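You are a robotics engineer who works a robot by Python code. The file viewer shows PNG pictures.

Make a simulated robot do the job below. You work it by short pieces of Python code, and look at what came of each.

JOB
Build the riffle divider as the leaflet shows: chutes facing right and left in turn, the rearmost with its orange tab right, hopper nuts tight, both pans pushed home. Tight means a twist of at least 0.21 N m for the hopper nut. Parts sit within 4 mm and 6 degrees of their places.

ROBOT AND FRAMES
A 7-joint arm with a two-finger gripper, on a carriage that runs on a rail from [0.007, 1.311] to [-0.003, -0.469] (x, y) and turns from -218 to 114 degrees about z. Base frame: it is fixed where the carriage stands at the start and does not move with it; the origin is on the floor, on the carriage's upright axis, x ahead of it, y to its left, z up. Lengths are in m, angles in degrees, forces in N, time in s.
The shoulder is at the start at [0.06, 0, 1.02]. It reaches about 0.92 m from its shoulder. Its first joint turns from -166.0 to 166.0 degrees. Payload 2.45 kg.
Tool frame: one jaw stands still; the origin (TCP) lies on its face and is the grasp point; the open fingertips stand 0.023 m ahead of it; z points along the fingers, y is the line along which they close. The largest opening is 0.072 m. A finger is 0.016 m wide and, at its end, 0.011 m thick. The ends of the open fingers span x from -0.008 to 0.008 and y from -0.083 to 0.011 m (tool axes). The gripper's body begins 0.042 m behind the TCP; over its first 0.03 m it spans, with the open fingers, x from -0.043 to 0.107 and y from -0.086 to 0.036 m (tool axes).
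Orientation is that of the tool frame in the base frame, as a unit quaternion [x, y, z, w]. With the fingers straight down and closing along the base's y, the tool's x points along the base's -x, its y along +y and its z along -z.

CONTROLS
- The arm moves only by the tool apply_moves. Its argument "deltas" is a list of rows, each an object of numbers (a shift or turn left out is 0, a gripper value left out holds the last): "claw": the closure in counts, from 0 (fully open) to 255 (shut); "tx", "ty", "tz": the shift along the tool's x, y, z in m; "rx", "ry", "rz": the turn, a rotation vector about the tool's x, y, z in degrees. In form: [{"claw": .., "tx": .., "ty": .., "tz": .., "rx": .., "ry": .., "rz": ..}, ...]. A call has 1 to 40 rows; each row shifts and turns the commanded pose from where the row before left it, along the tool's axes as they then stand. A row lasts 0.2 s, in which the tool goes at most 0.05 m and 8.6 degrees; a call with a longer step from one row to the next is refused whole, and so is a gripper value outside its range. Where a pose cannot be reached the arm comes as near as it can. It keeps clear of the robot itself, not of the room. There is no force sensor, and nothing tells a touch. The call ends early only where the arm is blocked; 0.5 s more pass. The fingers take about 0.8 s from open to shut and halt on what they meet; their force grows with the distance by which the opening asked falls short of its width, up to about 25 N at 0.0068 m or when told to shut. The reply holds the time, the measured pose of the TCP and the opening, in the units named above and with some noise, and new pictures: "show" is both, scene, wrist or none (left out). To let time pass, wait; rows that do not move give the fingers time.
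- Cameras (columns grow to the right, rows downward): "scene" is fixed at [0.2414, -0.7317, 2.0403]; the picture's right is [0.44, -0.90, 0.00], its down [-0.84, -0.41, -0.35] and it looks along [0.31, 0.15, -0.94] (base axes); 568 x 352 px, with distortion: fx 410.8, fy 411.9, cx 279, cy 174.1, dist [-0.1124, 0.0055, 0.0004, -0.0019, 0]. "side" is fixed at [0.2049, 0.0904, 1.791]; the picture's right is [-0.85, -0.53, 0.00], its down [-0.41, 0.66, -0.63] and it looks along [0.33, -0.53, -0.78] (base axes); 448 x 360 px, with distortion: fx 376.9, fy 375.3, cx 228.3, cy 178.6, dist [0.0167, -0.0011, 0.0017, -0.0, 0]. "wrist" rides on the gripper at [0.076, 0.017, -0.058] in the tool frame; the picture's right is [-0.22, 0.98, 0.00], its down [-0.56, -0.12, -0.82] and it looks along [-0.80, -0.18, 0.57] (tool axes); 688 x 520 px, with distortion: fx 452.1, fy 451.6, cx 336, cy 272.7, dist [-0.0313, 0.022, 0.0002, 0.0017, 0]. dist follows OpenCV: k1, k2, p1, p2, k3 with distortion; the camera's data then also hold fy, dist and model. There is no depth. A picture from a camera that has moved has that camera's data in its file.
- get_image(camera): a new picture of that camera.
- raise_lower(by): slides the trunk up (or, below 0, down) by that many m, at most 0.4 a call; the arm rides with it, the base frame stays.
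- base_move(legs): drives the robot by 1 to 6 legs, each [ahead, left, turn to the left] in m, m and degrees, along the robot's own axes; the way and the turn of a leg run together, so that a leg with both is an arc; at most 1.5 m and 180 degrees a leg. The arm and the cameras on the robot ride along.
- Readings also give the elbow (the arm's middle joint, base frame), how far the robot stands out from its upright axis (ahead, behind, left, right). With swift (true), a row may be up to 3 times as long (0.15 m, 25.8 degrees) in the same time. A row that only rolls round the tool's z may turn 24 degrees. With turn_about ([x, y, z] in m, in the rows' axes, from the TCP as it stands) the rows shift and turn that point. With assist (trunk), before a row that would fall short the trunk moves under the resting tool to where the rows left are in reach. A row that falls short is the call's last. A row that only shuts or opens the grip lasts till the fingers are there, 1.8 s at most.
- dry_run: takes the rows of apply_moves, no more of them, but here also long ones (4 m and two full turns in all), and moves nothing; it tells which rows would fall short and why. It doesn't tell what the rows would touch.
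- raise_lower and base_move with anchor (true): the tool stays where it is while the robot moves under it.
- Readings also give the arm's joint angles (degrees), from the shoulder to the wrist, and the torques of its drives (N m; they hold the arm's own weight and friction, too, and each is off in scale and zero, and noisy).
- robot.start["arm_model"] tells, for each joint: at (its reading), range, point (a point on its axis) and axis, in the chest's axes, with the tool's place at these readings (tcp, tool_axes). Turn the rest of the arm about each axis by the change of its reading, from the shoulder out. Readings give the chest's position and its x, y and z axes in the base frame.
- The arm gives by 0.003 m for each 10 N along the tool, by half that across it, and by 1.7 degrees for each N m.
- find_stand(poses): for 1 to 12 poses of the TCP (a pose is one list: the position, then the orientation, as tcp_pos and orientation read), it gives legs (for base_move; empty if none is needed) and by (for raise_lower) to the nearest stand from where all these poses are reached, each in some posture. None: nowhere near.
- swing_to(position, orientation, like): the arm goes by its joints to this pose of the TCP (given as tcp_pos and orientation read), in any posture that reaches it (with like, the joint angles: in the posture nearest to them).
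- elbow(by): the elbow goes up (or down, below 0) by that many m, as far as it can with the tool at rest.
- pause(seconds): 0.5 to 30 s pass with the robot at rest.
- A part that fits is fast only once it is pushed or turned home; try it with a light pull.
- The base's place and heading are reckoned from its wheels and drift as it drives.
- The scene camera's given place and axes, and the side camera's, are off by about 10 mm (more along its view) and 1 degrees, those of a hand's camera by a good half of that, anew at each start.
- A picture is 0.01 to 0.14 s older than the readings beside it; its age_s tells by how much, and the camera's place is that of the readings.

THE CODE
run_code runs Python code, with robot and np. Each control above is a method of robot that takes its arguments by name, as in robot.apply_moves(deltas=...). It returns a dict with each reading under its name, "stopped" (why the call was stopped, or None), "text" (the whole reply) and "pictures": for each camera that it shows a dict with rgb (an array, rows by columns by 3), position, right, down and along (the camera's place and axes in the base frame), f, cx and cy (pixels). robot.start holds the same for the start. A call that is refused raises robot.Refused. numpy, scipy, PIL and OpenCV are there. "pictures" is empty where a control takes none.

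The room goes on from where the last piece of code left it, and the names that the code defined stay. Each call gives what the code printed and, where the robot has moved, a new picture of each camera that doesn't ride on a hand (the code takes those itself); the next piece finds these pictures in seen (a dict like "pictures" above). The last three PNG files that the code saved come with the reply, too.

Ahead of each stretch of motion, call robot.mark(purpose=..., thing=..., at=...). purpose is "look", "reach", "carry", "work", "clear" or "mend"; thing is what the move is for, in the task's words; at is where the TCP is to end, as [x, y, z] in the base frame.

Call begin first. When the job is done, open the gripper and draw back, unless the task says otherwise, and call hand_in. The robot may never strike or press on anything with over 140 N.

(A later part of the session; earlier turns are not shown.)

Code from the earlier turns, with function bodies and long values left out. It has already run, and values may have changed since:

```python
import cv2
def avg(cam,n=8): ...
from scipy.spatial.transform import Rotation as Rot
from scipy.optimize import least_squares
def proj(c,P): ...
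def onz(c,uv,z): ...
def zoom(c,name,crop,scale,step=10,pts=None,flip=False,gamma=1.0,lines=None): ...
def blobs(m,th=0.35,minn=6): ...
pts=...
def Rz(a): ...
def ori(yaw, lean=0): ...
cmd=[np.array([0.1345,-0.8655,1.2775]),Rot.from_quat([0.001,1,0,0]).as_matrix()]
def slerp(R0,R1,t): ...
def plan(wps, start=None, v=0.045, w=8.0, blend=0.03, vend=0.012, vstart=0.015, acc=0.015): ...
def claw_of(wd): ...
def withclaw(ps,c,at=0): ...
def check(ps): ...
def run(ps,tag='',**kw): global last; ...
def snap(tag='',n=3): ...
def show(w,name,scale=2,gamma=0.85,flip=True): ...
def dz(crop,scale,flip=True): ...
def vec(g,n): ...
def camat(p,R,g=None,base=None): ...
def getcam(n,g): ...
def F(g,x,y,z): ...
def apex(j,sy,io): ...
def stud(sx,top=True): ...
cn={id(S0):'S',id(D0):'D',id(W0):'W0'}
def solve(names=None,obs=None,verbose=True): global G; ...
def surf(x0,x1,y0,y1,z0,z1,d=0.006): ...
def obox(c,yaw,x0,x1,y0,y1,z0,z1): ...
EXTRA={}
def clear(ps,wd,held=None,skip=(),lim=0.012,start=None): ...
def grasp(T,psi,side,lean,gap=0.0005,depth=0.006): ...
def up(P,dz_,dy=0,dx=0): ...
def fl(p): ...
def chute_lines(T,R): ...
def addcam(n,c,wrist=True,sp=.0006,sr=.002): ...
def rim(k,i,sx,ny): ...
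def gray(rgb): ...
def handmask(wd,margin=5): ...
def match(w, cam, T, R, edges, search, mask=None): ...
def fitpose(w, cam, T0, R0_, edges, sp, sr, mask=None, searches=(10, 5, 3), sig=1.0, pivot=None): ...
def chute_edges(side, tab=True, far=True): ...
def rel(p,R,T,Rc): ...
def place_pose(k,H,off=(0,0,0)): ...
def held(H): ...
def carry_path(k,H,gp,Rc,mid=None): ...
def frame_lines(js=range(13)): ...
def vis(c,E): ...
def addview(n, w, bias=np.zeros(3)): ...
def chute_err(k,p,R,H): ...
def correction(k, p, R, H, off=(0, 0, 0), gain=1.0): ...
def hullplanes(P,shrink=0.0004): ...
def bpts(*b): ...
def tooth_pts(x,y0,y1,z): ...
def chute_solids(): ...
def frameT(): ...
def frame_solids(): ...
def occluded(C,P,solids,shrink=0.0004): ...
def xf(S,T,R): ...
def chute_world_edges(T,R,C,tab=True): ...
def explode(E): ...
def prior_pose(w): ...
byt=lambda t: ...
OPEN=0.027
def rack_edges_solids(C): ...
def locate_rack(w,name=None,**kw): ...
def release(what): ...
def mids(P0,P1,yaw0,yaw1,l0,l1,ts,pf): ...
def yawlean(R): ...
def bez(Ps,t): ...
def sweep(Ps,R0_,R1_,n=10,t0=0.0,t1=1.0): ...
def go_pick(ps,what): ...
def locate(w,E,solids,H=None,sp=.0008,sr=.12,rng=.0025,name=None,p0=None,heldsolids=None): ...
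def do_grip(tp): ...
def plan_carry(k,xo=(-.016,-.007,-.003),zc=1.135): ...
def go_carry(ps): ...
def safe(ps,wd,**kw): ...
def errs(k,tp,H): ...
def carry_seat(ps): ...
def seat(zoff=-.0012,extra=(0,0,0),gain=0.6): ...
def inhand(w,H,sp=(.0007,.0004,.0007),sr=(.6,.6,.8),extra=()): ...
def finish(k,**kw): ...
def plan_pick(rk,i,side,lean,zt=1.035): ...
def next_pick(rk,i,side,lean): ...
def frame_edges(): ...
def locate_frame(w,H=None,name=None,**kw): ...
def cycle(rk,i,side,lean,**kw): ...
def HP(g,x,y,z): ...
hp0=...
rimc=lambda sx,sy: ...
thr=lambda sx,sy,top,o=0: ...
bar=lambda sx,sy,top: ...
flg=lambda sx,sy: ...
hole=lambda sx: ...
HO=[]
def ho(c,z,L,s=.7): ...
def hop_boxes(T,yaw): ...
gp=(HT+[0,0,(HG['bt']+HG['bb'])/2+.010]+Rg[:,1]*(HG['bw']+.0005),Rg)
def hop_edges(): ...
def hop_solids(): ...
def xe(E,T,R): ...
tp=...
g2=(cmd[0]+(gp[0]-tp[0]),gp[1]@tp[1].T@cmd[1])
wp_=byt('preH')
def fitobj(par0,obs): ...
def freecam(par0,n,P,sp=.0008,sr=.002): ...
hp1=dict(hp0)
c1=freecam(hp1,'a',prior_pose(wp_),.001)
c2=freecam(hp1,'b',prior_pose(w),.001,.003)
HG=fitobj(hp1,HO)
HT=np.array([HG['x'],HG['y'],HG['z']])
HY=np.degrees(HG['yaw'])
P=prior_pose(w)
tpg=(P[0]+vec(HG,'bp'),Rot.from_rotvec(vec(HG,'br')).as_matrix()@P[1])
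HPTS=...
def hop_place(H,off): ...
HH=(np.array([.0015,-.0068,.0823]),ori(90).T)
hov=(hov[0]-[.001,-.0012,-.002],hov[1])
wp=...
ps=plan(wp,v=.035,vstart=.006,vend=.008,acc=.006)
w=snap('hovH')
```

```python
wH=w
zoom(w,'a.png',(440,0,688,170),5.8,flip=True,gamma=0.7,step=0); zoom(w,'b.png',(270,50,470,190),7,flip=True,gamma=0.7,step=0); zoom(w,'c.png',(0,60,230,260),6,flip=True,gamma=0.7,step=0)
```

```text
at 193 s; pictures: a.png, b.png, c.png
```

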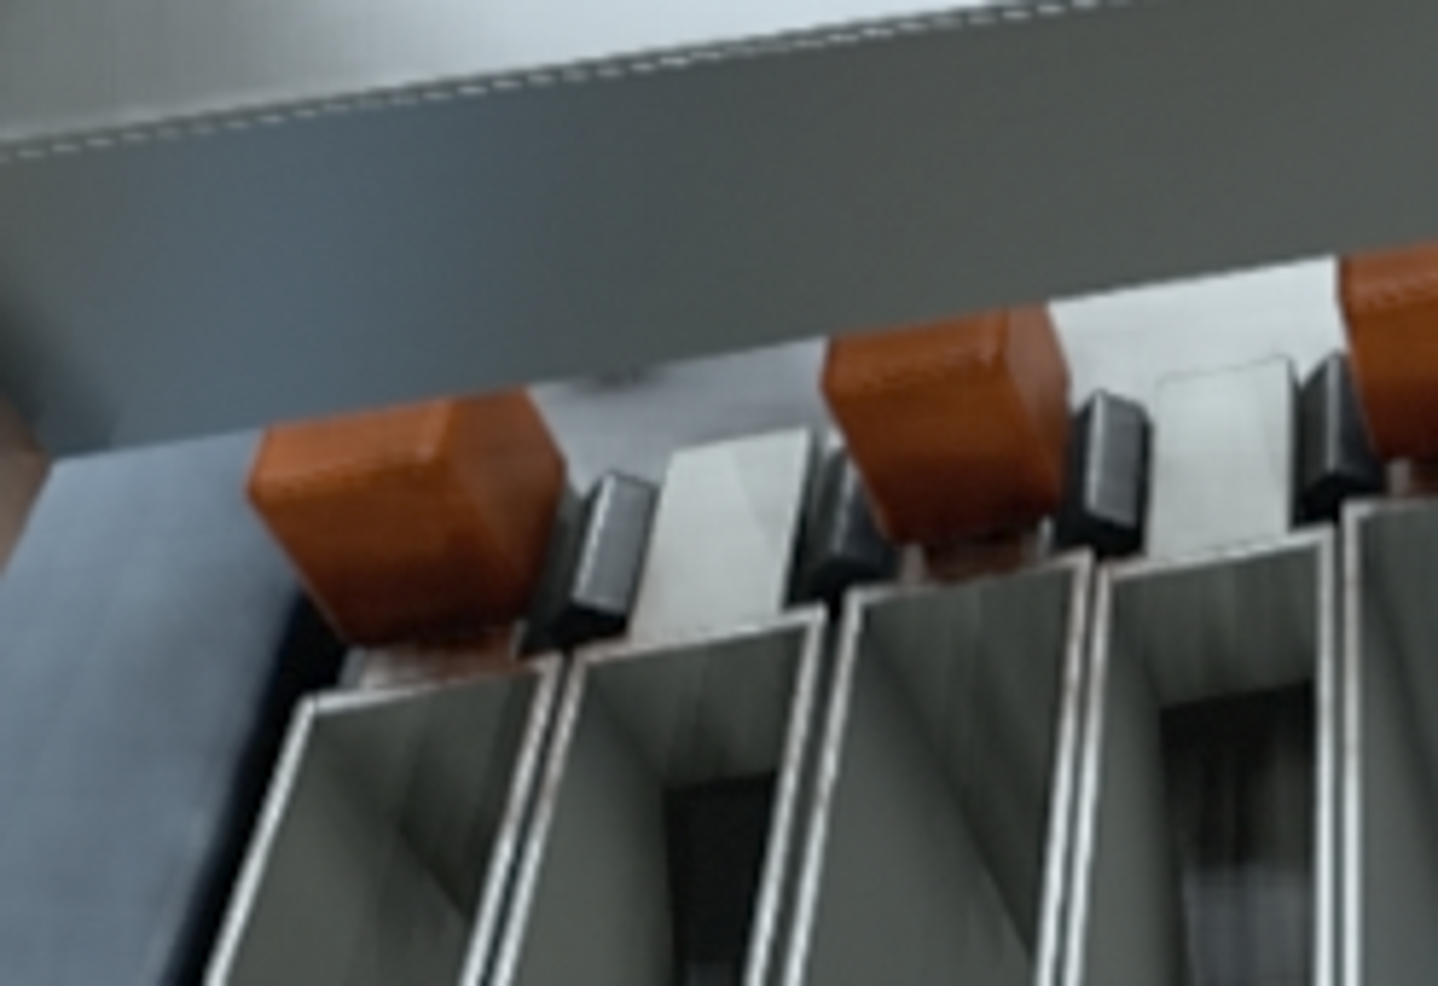

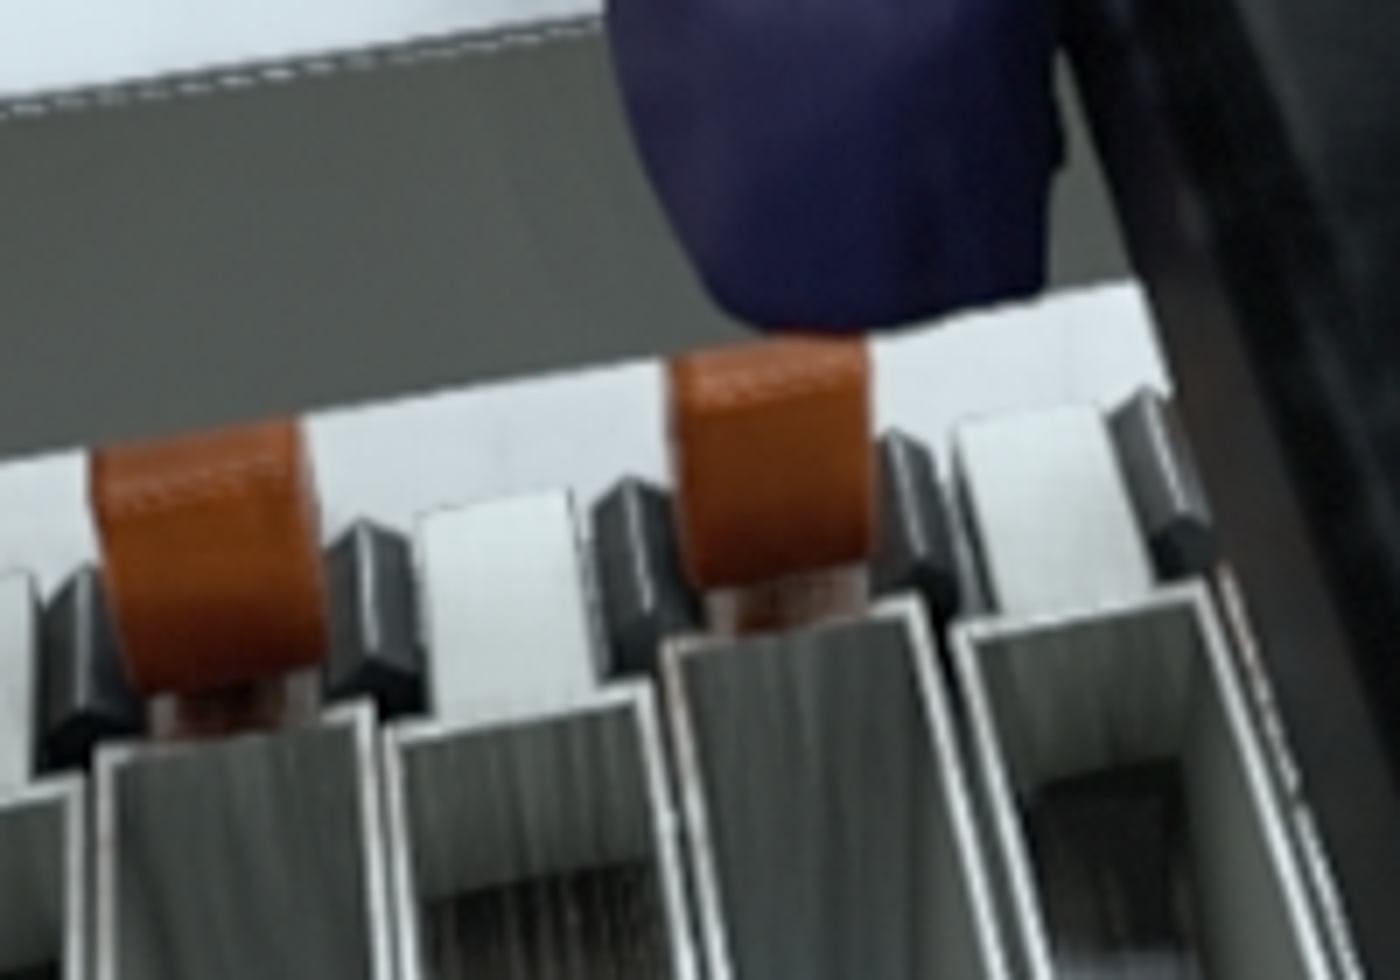

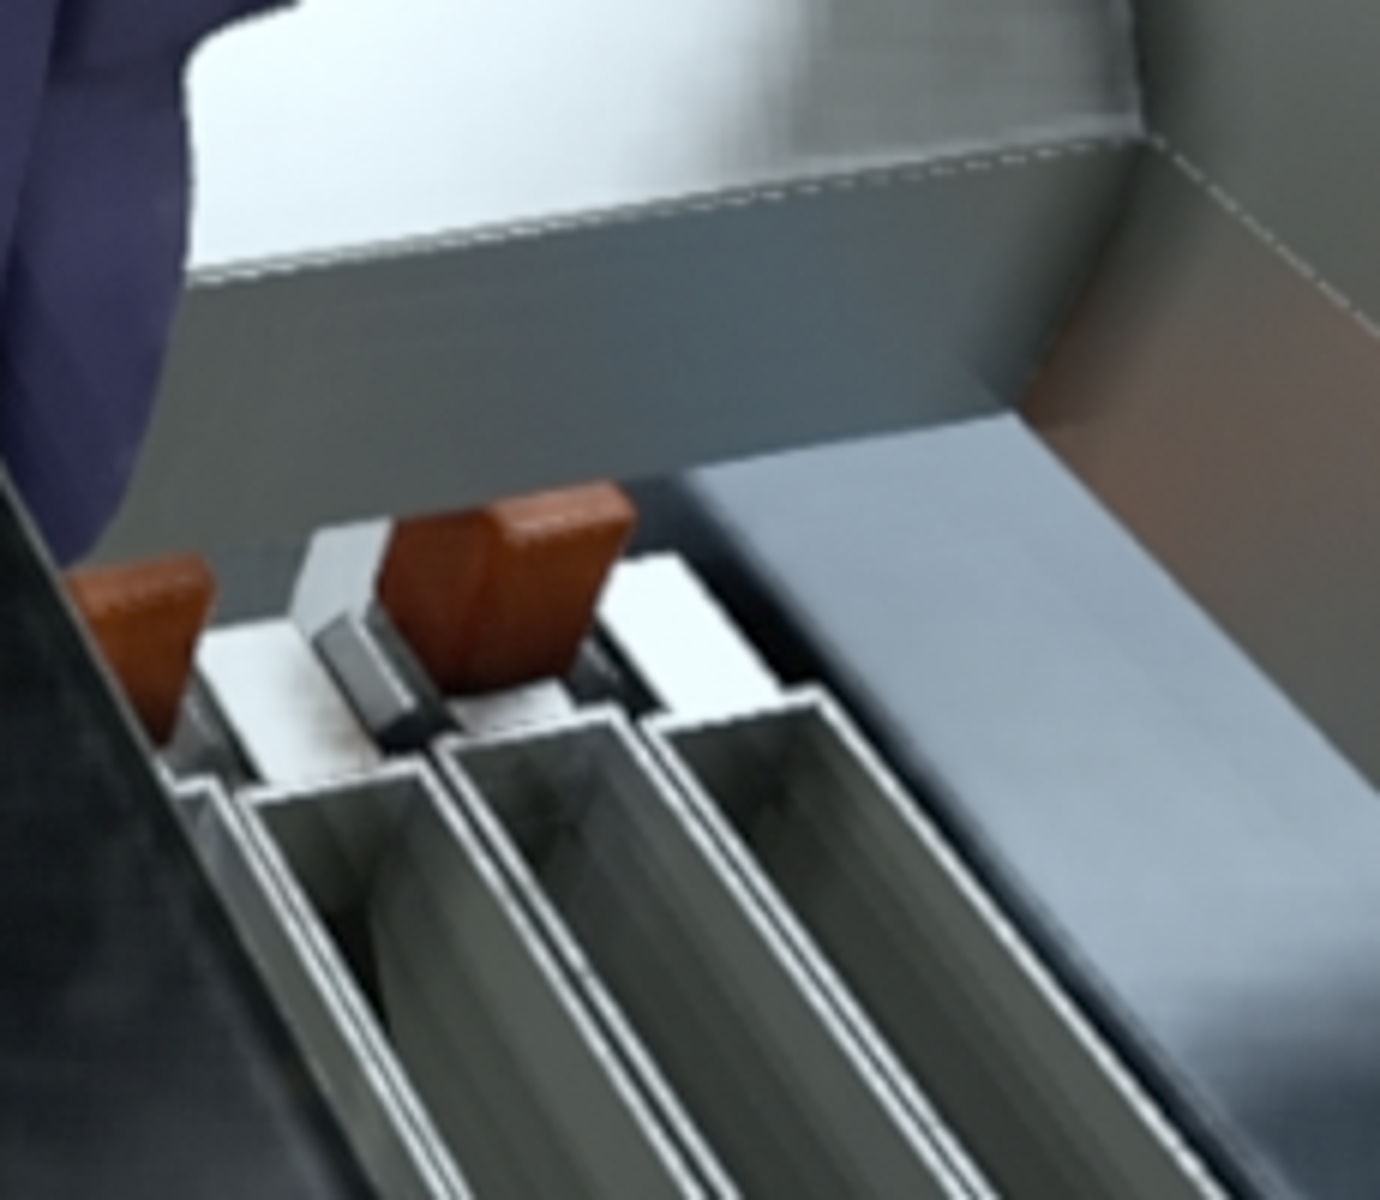

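```python
pf={}; cF=freecam(pf,'c',prior_pose(w),.0009,.002); FO=[]
def fo(z,L):
    for j,a,b in L: FO.extend([(cF,lambda g,j=j:apex(j,1,'o')(G),np.array(z(*a)),.8),(cF,lambda g,j=j:apex(j,1,'i')(G),np.array(z(*b)),.8)])
za,zb,zc=dz((440,0,688,170),5.8),dz((270,50,470,190),7),dz((0,60,230,260),6)
fo(za,[(12,(612,472),(578,598)),(10,(1100,392),(1093,512)),(9,(1337,353),(1336,470))])
fo(zb,[(9,(88,565),(85,708)),(8,(363,518),(373,658)),(7,(630,476),(653,612)),(6,(891,429),(924,560)),(5,(1147,387),(1193,516))])
fo(zc,[(1,(349,613),(414,708))])
gf=fitobj(pf,FO); P=prior_pose(w); tpH=(P[0]+vec(gf,'cp'),Rot.from_rotvec(vec(gf,'cr')).as_matrix()@P[1])
print('true-cmd',tpH[0]-cmd[0],Rot.from_matrix(tpH[1]@cmd[1].T).as_rotvec(degrees=True))
ph={'t0':(0,.002),'t1':(0,.0004),'t2':(0,.0008),'r0':(0,.004),'r1':(0,.004),'r2':(0,.008),'ty':(HG['ty']-.0007,.0003),'hx':(HG['hx']-.0007,.0003),'th':(HG['th'],.0004),'hy':(HG['hy'],.0003),'hh':(HG['hh'],.0004)}
def Hof(g): return HH[0]+vec(g,'t'),Rot.from_rotvec(vec(g,'r')).as_matrix()@HH[1]
cT=getcam('T',G); IO=[]
def io(f,uv,s=.6): IO.append((cT,lambda g:Hof(g)[0]+Hof(g)[1]@np.array(f(g)),np.array(uv),s))
def fr(v): n='u%d'%len(ph); ph[n]=(v,.1); return n
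io(lambda g:[-g['hx'],g['ty'],0],za(51,464)); io(lambda g:[g['hx'],g['ty'],0],zc(1016,411)); io(lambda g:[g['hx'],g['ty'],g['th']],zc(1145,135))
for uv,x in [(za(1335,256),-.05),(zb(1140,278),-.002),(zb(665,356),-.02),(zc(690,470),.09)]: io(lambda g,n=fr(x):[g[n],g['ty'],0],uv)
for uv,x in [(za(0,157),-.11),(za(1100,3),-.05),(zb(600,22),-.025),(zc(190,283),.05)]: io(lambda g,n=fr(x):[g[n],g['ty'],g['th']],uv)
io(lambda g,n=fr(0):[g['hx'],g[n],0],zc(1380,798)); io(lambda g,n=fr(0.02):[g['hx'],g[n],g['th']],zc(1380,335))
z2=dz((0,0,688,520),2); io(lambda g:[g['hx']+.0007,g['hy'],g['hh']],z2(1266,294),1); io(lambda g,n=fr(-.1):[g[n],g['hy'],g['hh']],z2(3,401),1); io(lambda g,n=fr(-.02):[g[n],g['hy'],g['hh']],z2(565,349),1)
gh=fitobj(ph,IO); HH2=Hof(gh); print(HH2[0],Rot.from_matrix(ori(90)@HH2[1]).as_rotvec(degrees=True))
def hop_err(tp,H):
    T,Rf=frameT(); Tc=tp[0]+tp[1]@H[0]; Rc=tp[1]@H[1]
    return [np.round(Rf.T@(Tc+Rc@[s*G['xs'],0,0]-F(G,s*G['xs'],0,G['ztop']))*1000,1) for s in(-1,1)]
print('front, rear hole off its stud foot (mm):',hop_err(tpH,HH2))
Sn=dict(getcam('S',G),rgb=avg('scene',6)['rgb']); Dn=dict(getcam('D',G),rgb=avg('side',6)['rgb'])
Ph=tpH[0]+tpH[1]@(HH2[0]+HH2[1]@[-G['xs'],0,.003])
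zoom(Sn,'a.png',(250,170,290,210),16,step=5,pts=proj(Sn,[Ph,stud(-1)(G)])); zoom(Dn,'b.png',(232,138,272,178),16,step=5,pts=proj(Dn,[Ph,stud(-1)(G)]))
```

```text
rms 0.36 worst [(15, array([1.1, 0.5])), (11, array([0.1, 0.8])), (16, array([-0.7,  0.2])), (1, array([-0.1, -0.5]))]
cp0 0.0004(0.3); cr0 -0.0006(1.9); cp1 -0.0009(0.3); cr1 -0.0011(1.7); cp2 -0.0002(0.3); cr2 0.0009(1.4)
true-cmd [ 0.0007 -0.0012 -0.0016] [ 0.0806 -0.308   0.1046]
rms 0.59 worst [(2, array([-1.7, -0.5])), (9, array([-0.1, -1.3])), (15, array([-0.1, -1.2])), (6, array([0.1, 1.1]))]
t0 0.0002(0.4); t1 0.0001(0.3); t2 0.0006(0.3); r0 -0.0033(2.1); r1 0.0011(3.3); r2 0.0046(2.0); ty 0.0416(0.3); hx 0.1198(0.3); th 0.0256(0.2); hy 0.0751(0.3); hh 0.0691(0.3); u11 -0.0463(0.3); u12 0.0105(0.3); u13 -0.0159(0.3); u14 0.0937(0.4); u15 -0.1121(0.3); u16 -0.0556(0.3); u17 -0.0179(0.3); u18 0.0507(0.3); u19 0.0081(0.4); u20 0.0225(0.4); u21 -0.1069(0.5); u22 -0.0189(0.4)
[ 0.0017 -0.0067  0.0829] [-0.0608  0.1887 -0.2653]
front, rear hole off its stud foot (mm): [array([ 0.1,  0.4, 31.5]), array([ 0. , -0.5, 32.2])]
at 193 s; pictures: a.png, b.png
```

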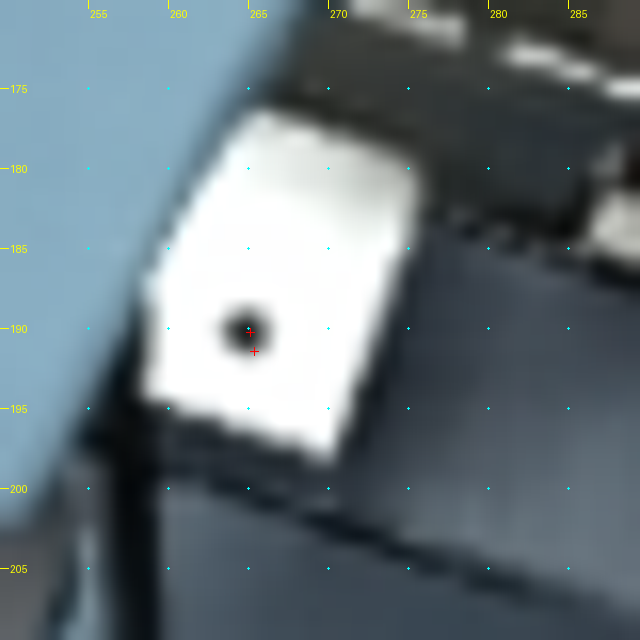

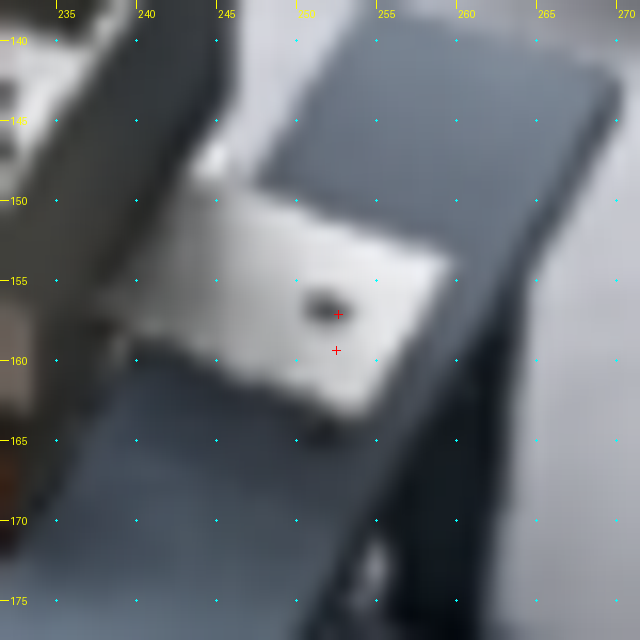

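```python
def hop_cmd(off,tp,H):
    pt,Rt=hop_place(H,off); return cmd[0]+(pt-tp[0]),Rt@tp[1].T@cmd[1]
h1=hop_cmd((0,0,.017),tpH,HH2); hfin=hop_cmd((0,0,-.002),tpH,HH2); print(h1[0]-cmd[0],Rot.from_matrix(h1[1]@cmd[1].T).as_rotvec(degrees=True))
ps=[(h1[0]+[0,0,.0115],h1[1]),(h1[0]+[0,0,.007],h1[1]),(h1[0]+[0,0,.003],h1[1]),h1]
run(ps,'hovH2'); w=snap('hovH2'); show(w,'c.png',1.5)
Sn=dict(getcam('S',G),rgb=avg('scene',6)['rgb']); Dn=dict(getcam('D',G),rgb=avg('side',6)['rgb'])
zoom(Sn,'a.png',(250,170,290,210),12,step=0); zoom(Dn,'b.png',(232,138,272,178),12,step=0)
def shift(a,b,box_):
    x0,y0,x1,y1=box_; A=gray(a['rgb'])[y0:y1,x0:x1].astype(np.float32); B=gray(b['rgb'])[y0:y1,x0:x1].astype(np.float32)
    M=np.eye(2,3,dtype=np.float32); cv2.findTransformECC(A,B,M,cv2.MOTION_TRANSLATION); return M[:,2]
print(shift(wH,w,(20,215,70,255)),shift(wH,w,(560,135,680,175)))
```

```text
[ 0.0001  0.0001 -0.0148] [-0.0017  0.1263  0.1608]
hovH2 4 rows t 194.3 tcp [ 0.6832 -0.5423  1.0621] err(mm) [ 0.9 -0.2 -1.5] rot(deg) [ 0.1  -0.36 -0.1 ] grip 0.0137 q [21.8, 49.6, 29.1, 69.1, -46.0, 79.0, -110.7] tq [-1.27, -27.55, 3.32, -7.58, 0.1, -0.11, -0.29] chest z 1.100 stopped None
[0.0183 0.1213] [ 1.0241 -0.137 ]
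at 194 s; pictures: scene, side, c.png, a.png, b.png
```

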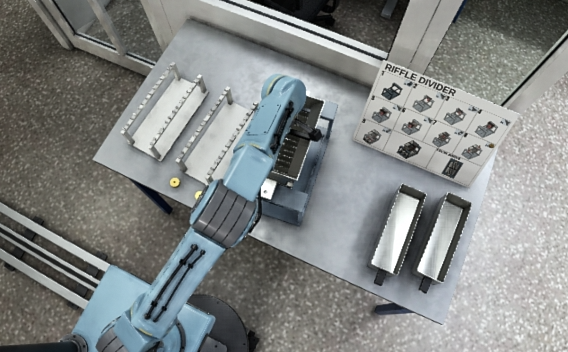

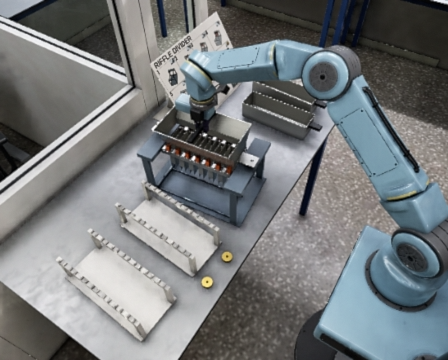

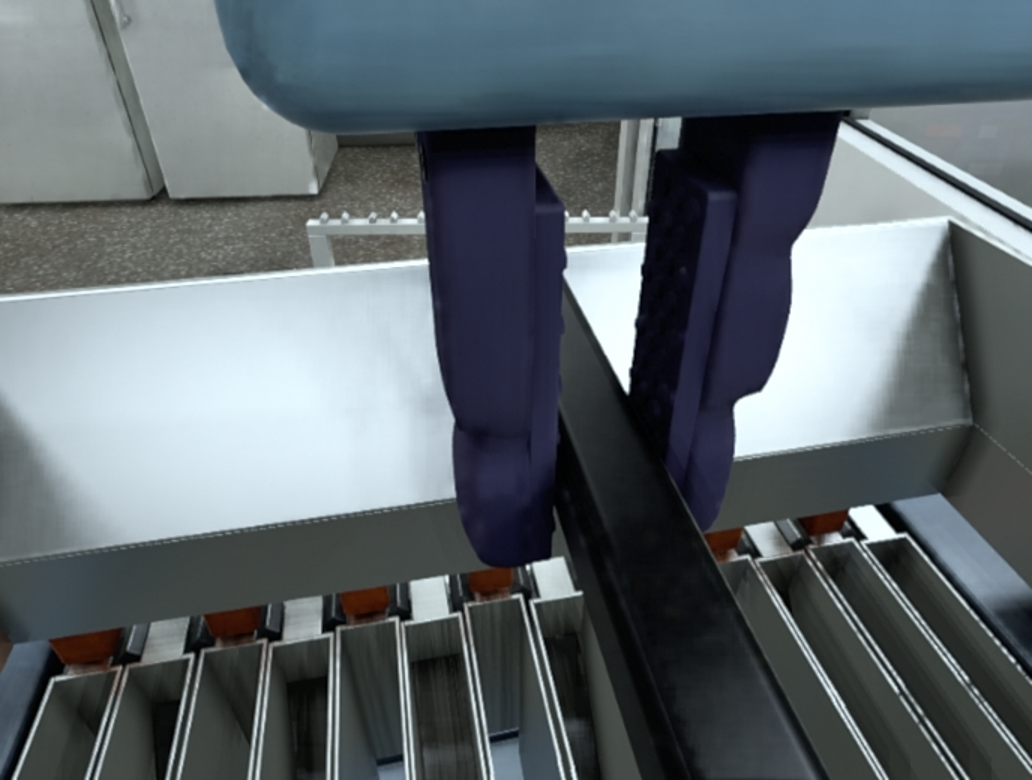

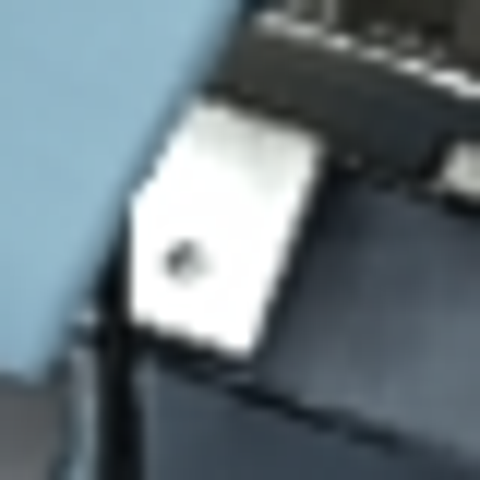

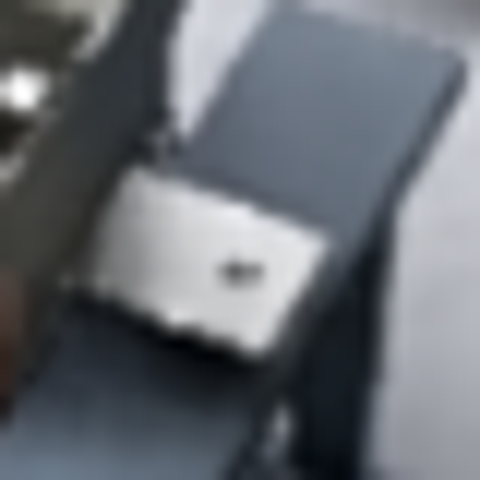

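```python
ps=[(hfin[0]+[0,0,h],hfin[1]) for h in(.012,.006,.002,0)]
run(ps,'seatH'); w=snap('seatH'); show(w,'c.png',1.5)
print(shift(wH,w,(20,215,70,255)))
# nuts: measure from the pictures at hand
def yellow(rgb):
    r,g,b=[rgb[...,i].astype(float) for i in range(3)]
    return (r>b*1.35+8)&(g>b*1.2+8)&(g>r*.68)
for t in('pre3','grip3','pre5','grip5','pre13','grip1'):
    v=byt(t); print(t,blobs(yellow(v['rgb']).astype(float),.5,100))
zoom(byt('grip3'),'a.png',(500,120,600,210),10,flip=True,gamma=.7); zoom(byt('pre13'),'b.png',(500,400,688,490),7,flip=True,gamma=.7)
```

```text
seatH 4 rows t 195.4 tcp [ 0.6826 -0.5407  1.0453] err(mm) [0.3 1.4 0.7] rot(deg) [ 0.09 -0.2   0.06] grip 0.0137 q [22.6, 51.0, 30.8, 70.1, -47.6, 77.3, -108.7] tq [-1.64, -25.7, 3.86, -7.33, 0.18, -0.24, -0.38] chest z 1.100 stopped None
[0.3532 0.0124]
pre3 [(np.float64(527.35), np.float64(136.1), 2448)]
grip3 [(np.float64(547.34), np.float64(162.17), 2801)]
pre5 [(np.float64(517.69), np.float64(191.92), 1694)]
grip5 [(np.float64(537.9), np.float64(216.26), 1946)]
pre13 [(np.float64(670.58), np.float64(449.04), 1195), (np.float64(534.51), np.float64(457.33), 890)]
grip1 [(np.float64(565.49), np.float64(35.56), 4592)]
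at 195 s; pictures: scene, side, c.png, a.png, b.png
```

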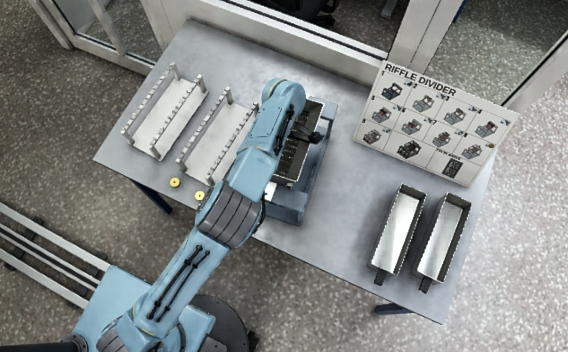

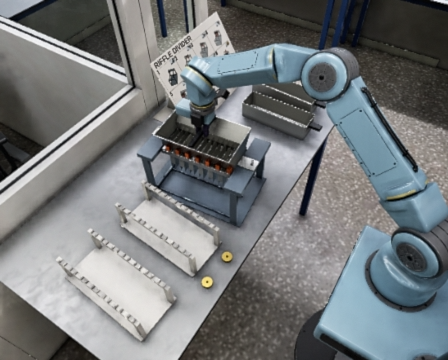

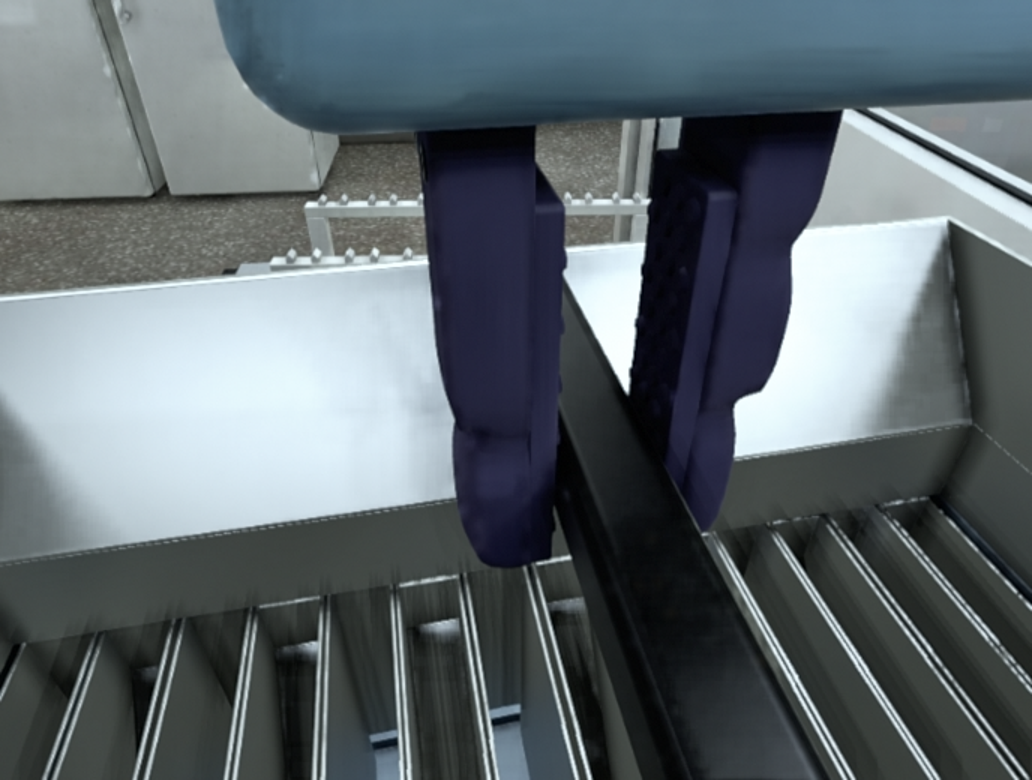

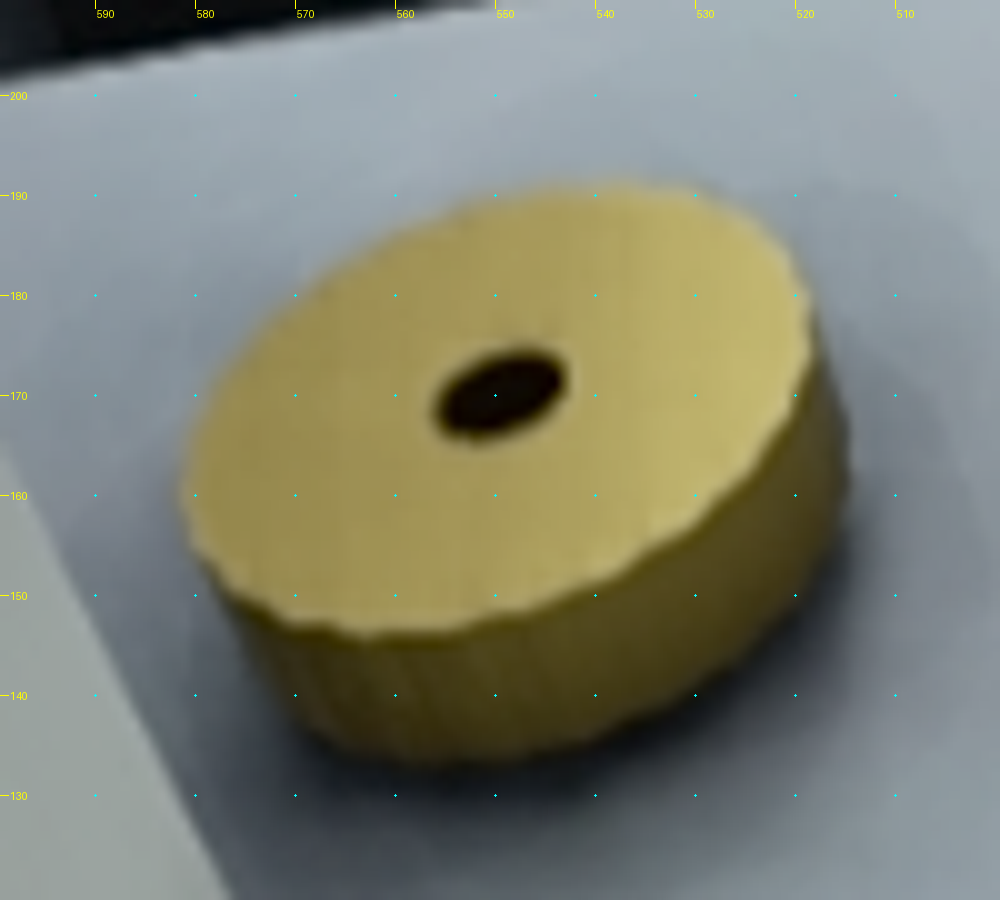

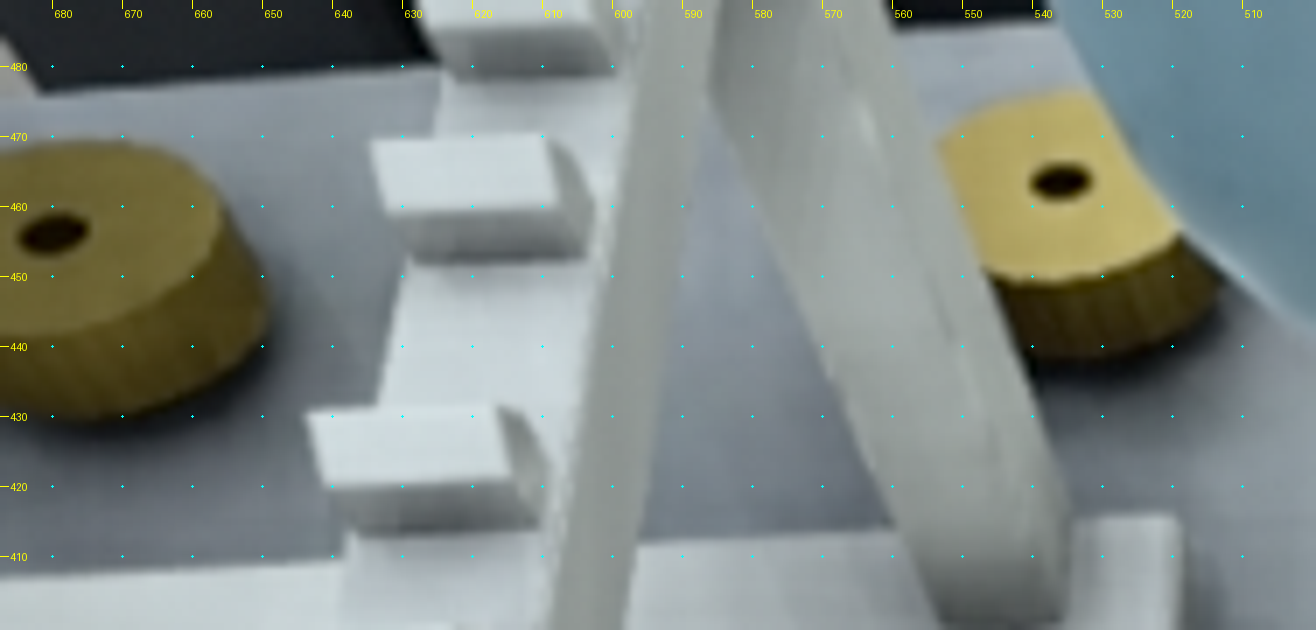

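```python
pn=dict(Lx=(.49,.02),Ly=(-.247,.02),Rx=(.485,.02),Ry=(-.343,.02),z0=(.7803,.0005),h=(.014,.01),r=(.018,.01)); NO=[]
cg=freecam(pn,'a',prior_pose(byt('grip3'))); cp=freecam(pn,'b',prior_pose(byt('pre13')))
top_=lambda k:(lambda g:np.array([g[k+'x'],g[k+'y'],g['z0']+g['h']]))
z=dz((500,120,600,210),10); NO.append((cg,top_('L'),np.array(z(500,395)),.4))
c0=camat(*prior_pose(byt('grip3')))
def circ(k,uv,top):
    P=onz(c0,[uv],.7803+(.013 if top else 0))[0]; n='a%d'%len(pn); pn[n]=(np.arctan2(P[1]+.247,P[0]-.49),1)
    NO.append((cg,lambda g:np.array([g[k+'x']+g['r']*np.cos(g[n]),g[k+'y']+g['r']*np.sin(g[n]),g['z0']+(g['h'] if top else 0)]),np.array(uv),.5))
for a in [(180,490),(365,637),(540,603),(700,515),(812,330),(770,230),(620,180),(400,232),(250,340)]: circ('L',z(*a),1)
for a in [(450,767),(600,738),(750,650),(850,470),(310,715)]: circ('L',z(*a),0)
z=dz((500,400,688,490),7); NO+=[(cp,top_('R'),np.array(z(53,235)),.5),(cp,top_('L'),np.array(z(1061,182)),.5)]
for k in 'LR':
    for c,uv in pts['nut'+k]: NO.append((getcam(cn[id(c)],G),top_(k),np.array(uv),.7))
NG=fitobj(pn,NO)
# rack base and posts
c=getcam('W0',G); z=dz((400,130,688,370),5)
print('rack B base front corners',onz(c,[z(880,963),z(1393,918)],.786),'posts foot',onz(c,[z(912,957),z(947,955),z(1312,930),z(1350,925)],.786),'post top',onz(c,[z(838,705),z(880,700),z(1278,675),z(1318,672)],.8815))
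```

```text
rms 0.93 worst [(19, array([ 0.1, -3.3])), (22, array([-0.4, -2.7])), (14, array([ 1.3, -2.4])), (2, array([-0.1,  1.7]))]
Lx 0.4874(0.7); Ly -0.2462(0.5); Rx 0.4828(0.8); Ry -0.3423(0.6); z0 0.7819(0.4); h 0.0108(0.3); r 0.0151(0.1); ap0 0.0016(0.7); ar0 0.0007(1.9); ap1 0.0001(0.5); ar1 -0.0025(1.9); ap2 -0.0014(0.7); ar2 0.0008(1.9); bp0 0.0008(0.7); br0 0.0011(1.9); bp1 -0.0003(0.6); br1 -0.0027(1.7); bp2 -0.0011(0.7); br2 0.0016(1.7); a19 -1.4041(25.9); a20 -0.3364(18.8); a21 0.2076(16.2); a22 0.7534(17.6); a23 1.5962(26.1); a24 2.1474(27.7); a25 2.8242(20.0); a26 -2.6998(17.4); a27 -2.0866(19.8); a28 -0.2644(19.6); a29 0.2171(16.8); a30 0.7557(18.5); a31 1.5889(29.1); a32 -0.8577(34.6)
rack B base front corners [[ 0.5369 -0.2385  0.786 ]
 [ 0.5258 -0.378   0.786 ]] posts foot [[ 0.5375 -0.2469  0.786 ]
 [ 0.5363 -0.2564  0.786 ]
 [ 0.5257 -0.3555  0.786 ]
 [ 0.5255 -0.366   0.786 ]] post top [[ 0.5329 -0.2493  0.8815]
 [ 0.5328 -0.2594  0.8815]
 [ 0.5228 -0.3573  0.8815]
 [ 0.5219 -0.3673  0.8815]]
at 195 s; pictures: none, as the robot has not moved
```

```python
NR,NH=.015,.0115; ZN=.7815
T,Rf=frameT(); FY=np.degrees(G['fyaw']); EXTRA.update(hop_boxes(T+[0,0,G['ztop']],FY))
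nR=np.array([NG['Rx'],NG['Ry'],ZN]); nL=np.array([NG['Lx'],NG['Ly'],ZN])
EXTRA['nutL']=obox(nL,0,-NR,NR,-NR,NR,0,NH)
def nut_grasp(base,R,e=.008,gap=.0005):
    # base: centre of the nut's underside; fingertips reach e below its top
    return base+[0,0,NH-e]+R[:,1]*(NR+gap)-R[:,2]*.023,R
robot.mark(purpose='clear',thing='hopper',at=fl(cmd[0]+[0,0,.04]))
run([(cmd[0],cmd[1],claw_of(OPEN))],'open')
gp=nut_grasp(nR,ori(0),e=.007); pb=np.array([.0008,-.001,-.0012]); pre=up((gp[0]-pb,gp[1]),.03,.005,-.003)
a=up(cmd,.008,.002); b=up(cmd,.04,.003); c_=up(pre,.09,0,-.008)
Ps=[b[0],b[0]+[-.02,.03,.05],[c_[0][0]-.005,c_[0][1]+.01,1.13],c_[0]]
ps=plan([a+(.004,),b+(.015,)]+sweep(Ps,b[1],gp[1],t1=.85)+[c_+(.02,),pre],vstart=.01)
ps=withclaw(ps,claw_of(.044),4)
print(len(ps),clear(ps[2:],.044,start=ps[1],lim=.025),'|',clear([gp],.044,start=pre,lim=.025),check(ps+[gp]))
```

```text
open 1 rows t 196.0 tcp [ 0.6826 -0.5416  1.0439] err(mm) [ 0.3  0.5 -0.7] rot(deg) [ 0.17 -0.28  0.06] grip 0.0277 q [22.6, 51.0, 30.8, 70.2, -47.5, 77.2, -108.7] tq [-0.89, -25.68, 3.14, -6.15, 0.18, -0.19, -0.22] chest z 1.100 stopped None
19 reach 0.641; wrist-rackB0 16.9@16, housing-rackB0 24.2@16 | reach 0.459; fix-table 6.0@0, mov-table 6.0@0, wrist-rackB0 9.1@0, housing-rackB0 20.4@0 every row is in reach
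at 196 s; pictures: scene, side
```

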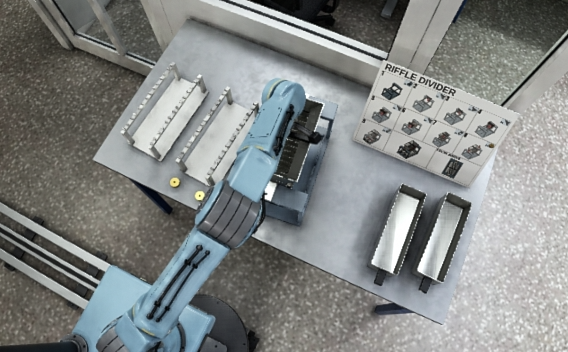

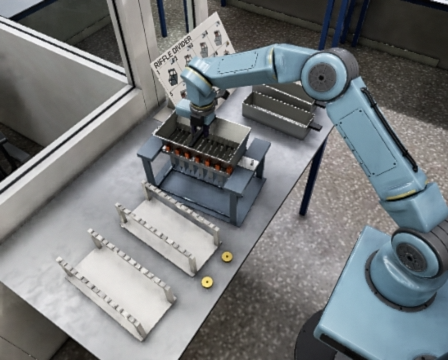

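```python
robot.mark(purpose='reach',thing='first hopper nut',at=fl(gp[0]))
run(ps,'preN1'); w=snap('preN1')
def circle(c,R,r,z=0,n=40): 
    t=np.linspace(0,2*np.pi,n+1); return np.c_[r*np.cos(t),r*np.sin(t),np.full(n+1,z)]@R.T+c
def nut_lines(cam,b,R=np.eye(3)): return [proj(cam,circle(b,R,r,z)) for r,z in((NR,0),(NR,NH),(.003,NH))]
c=camat(*prior_pose(w))
zoom(w,'a.png',(0,0,688,520),1.5,step=0,flip=True,gamma=.8,lines=nut_lines(c,nR))
zoom(w,'b.png',(150,50,350,220),6,flip=True,gamma=.7)
```

```text
preN1 19 rows t 200.3 tcp [ 0.4804 -0.3215  0.839 ] err(mm) [ 1.4 -0.7 -1.2] rot(deg) [ 0.11  0.   -0.11] grip 0.0435 q [-15.1, 50.5, 4.6, 117.0, -19.6, 15.0, 29.6] tq [-1.6, -21.76, 0.38, -1.81, 0.2, 0.01, -0.23] chest z 1.100 stopped None
at 200 s; pictures: scene, side, a.png, b.png
```

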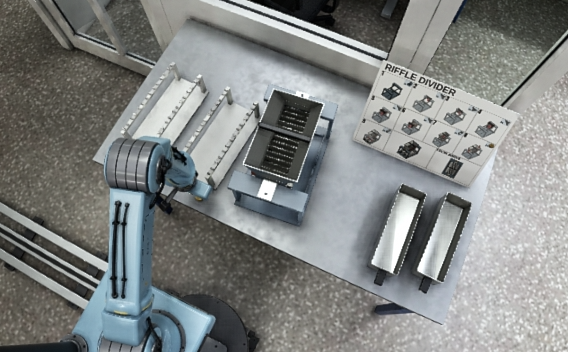

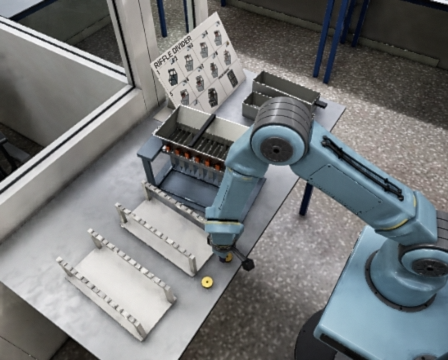

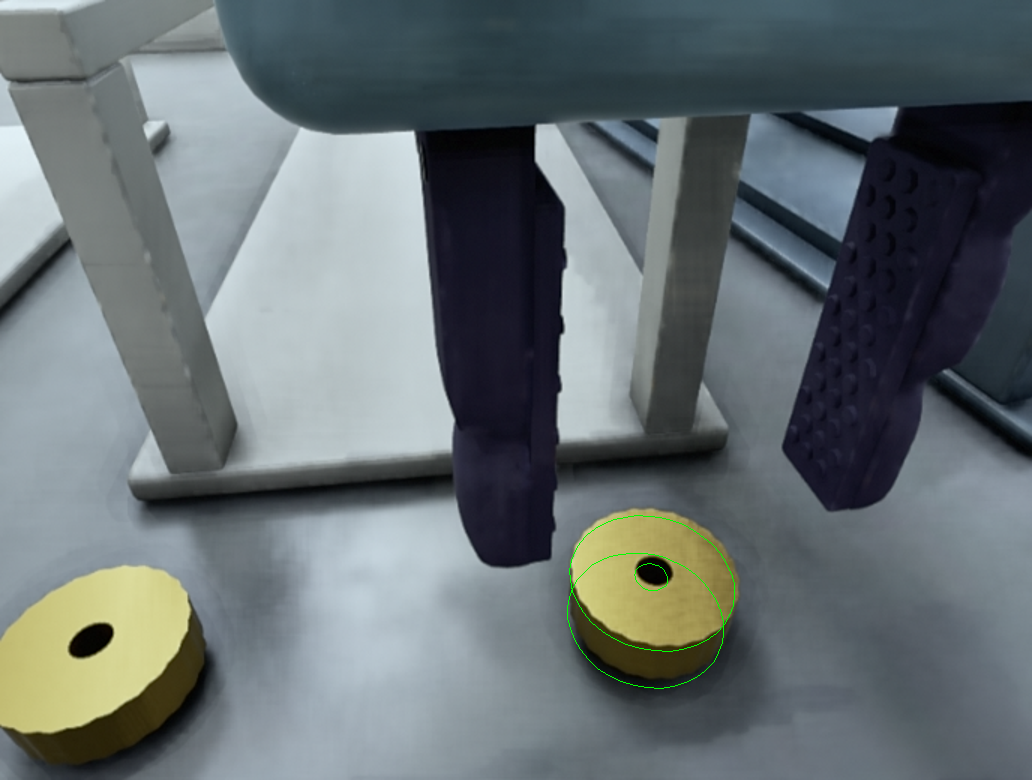

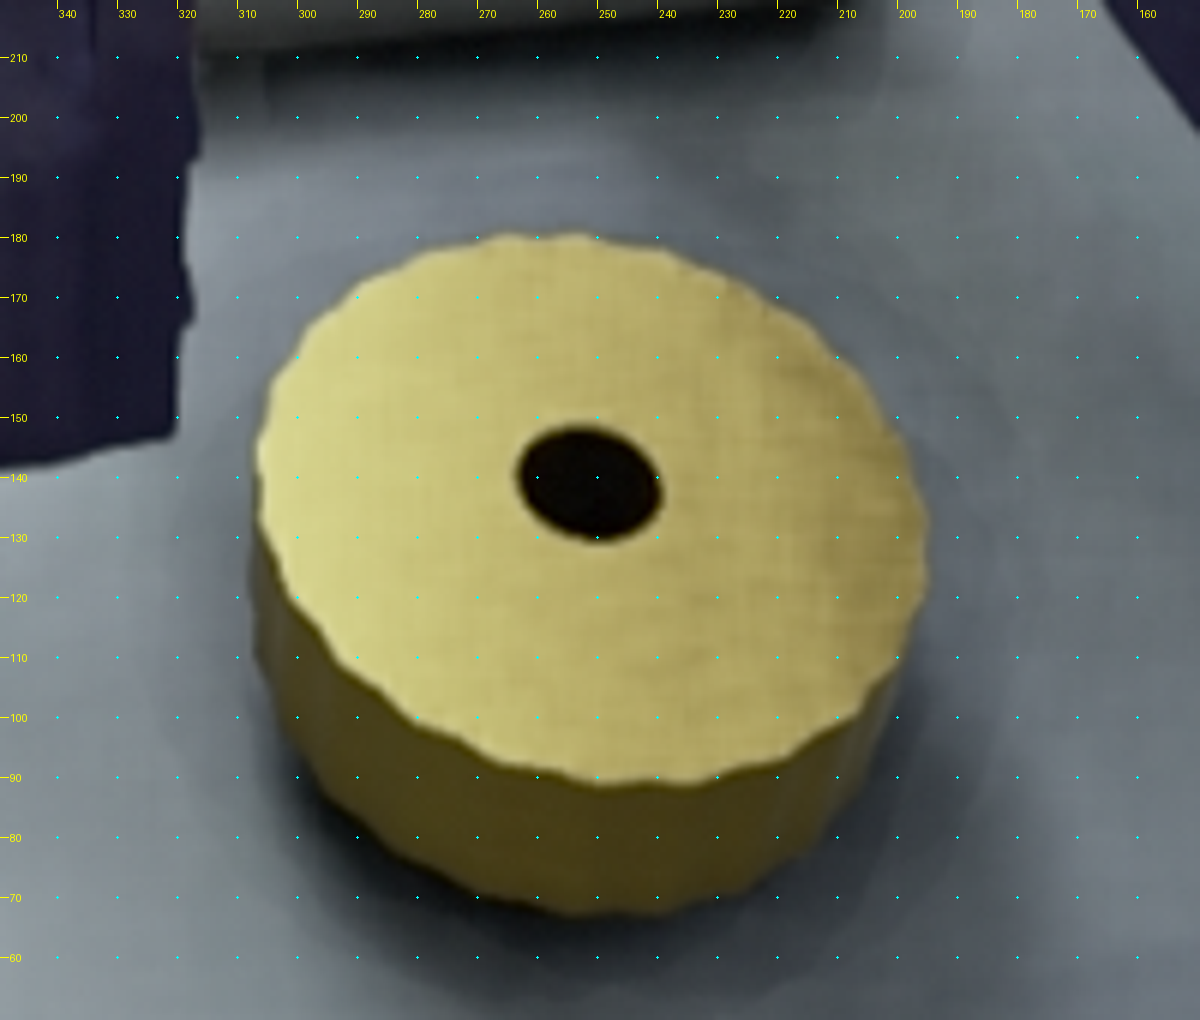

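```python
pn['z0']=(.7808,.0008); cN=freecam(pn,'c',prior_pose(w),.0006); c0=camat(*prior_pose(w)); z=dz((150,50,350,220),6)
NO.append((cN,top_('R'),np.array(z(590,484)),.4)); NO.append((cN,top_('L'),np.array(dz((0,0,688,520),1.5)(91,640)),.7))
def circ2(k,uv,top):
    P=onz(c0,[uv],.7815+(.011 if top else 0))[0]; n='a%d'%len(pn); pn[n]=(np.arctan2(P[1]+.343,P[0]-.484),1)
    NO.append((cN,lambda g:np.array([g[k+'x']+g['r']*np.cos(g[n]),g[k+'y']+g['r']*np.sin(g[n]),g['z0']+(g['h'] if top else 0)]),np.array(uv),.5))
for a in [(257,450),(272,385),(357,287),(505,232),(665,250),(808,322),(897,435),(928,520),(927,580),(858,715),(785,757),(695,785),(585,783),(415,722),(290,597)]: circ2('R',z(*a),1)
for a in [(255,655),(322,790),(480,893),(570,917),(665,913),(745,892),(810,848)]: circ2('R',z(*a),0)
NG=fitobj(pn,NO)
P=prior_pose(w); tpN=(P[0]+vec(NG,'cp'),Rot.from_rotvec(vec(NG,'cr')).as_matrix()@P[1]); print(tpN[0]-cmd[0])
```

```text
rms 0.59 worst [(14, array([ 1.1, -2.9])), (22, array([-0.2, -1.7])), (28, array([-0.1, -1.5])), (19, array([ 0.4, -1.4]))]
Lx 0.4882(0.5); Ly -0.2462(0.4); Rx 0.4825(0.4); Ry -0.3424(0.4); z0 0.7843(0.5); h 0.0101(0.1); r 0.0152(0.1); ap0 0.0014(0.6); ar0 0.0000(1.9); ap1 -0.0002(0.5); ar1 -0.0016(1.9); ap2 -0.0008(0.6); ar2 0.0009(1.9); bp0 0.0006(0.7); br0 -0.0002(1.8); bp1 -0.0005(0.6); br1 -0.0014(1.7); bp2 -0.0005(0.6); br2 0.0013(1.7); a19 -1.4188(24.8); a20 -0.3292(18.2); a21 0.2113(16.0); a22 0.7540(17.3); a23 1.5994(25.4); a24 2.1580(25.9); a25 2.8293(19.5); a26 -2.7037(17.2); a27 -2.0982(19.2); a28 -0.2460(18.1); a29 0.2222(16.3); a30 0.7468(17.5); a31 1.5519(25.5); a32 -0.8102(30.0); cp0 -0.0000(0.5); cr0 0.0000(1.9); cp1 0.0001(0.4); cr1 0.0014(1.9); cp2 -0.0006(0.4); cr2 0.0005(1.9); a39 1.2369(12.1); a40 0.9800(12.5); a41 0.4777(11.8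); a42 -0.0806(10.7); a43 -0.6050(10.2); a44 -1.1158(10.8); a45 -1.5969(11.6); a46 -1.9171(11.5); a47 -2.1347(11.7); a48 -2.6722(11.7); a49 -2.9364(9.8); a50 3.0747(9.1); a51 2.7766(8.7); a52 2.2923(9.0); a53 1.7704(10.4); a54 1.4978(12.3); a55 1.9979(10.3); a56 2.5473(9.2); a57 2.8079(9.2); a58 3.0813(9.7); a59 -2.9504(10.6); a60 -2.6945(12.2)
[ 0.0006 -0.0001 -0.0013]
at 200 s; pictures: none, as the robot has not moved
```

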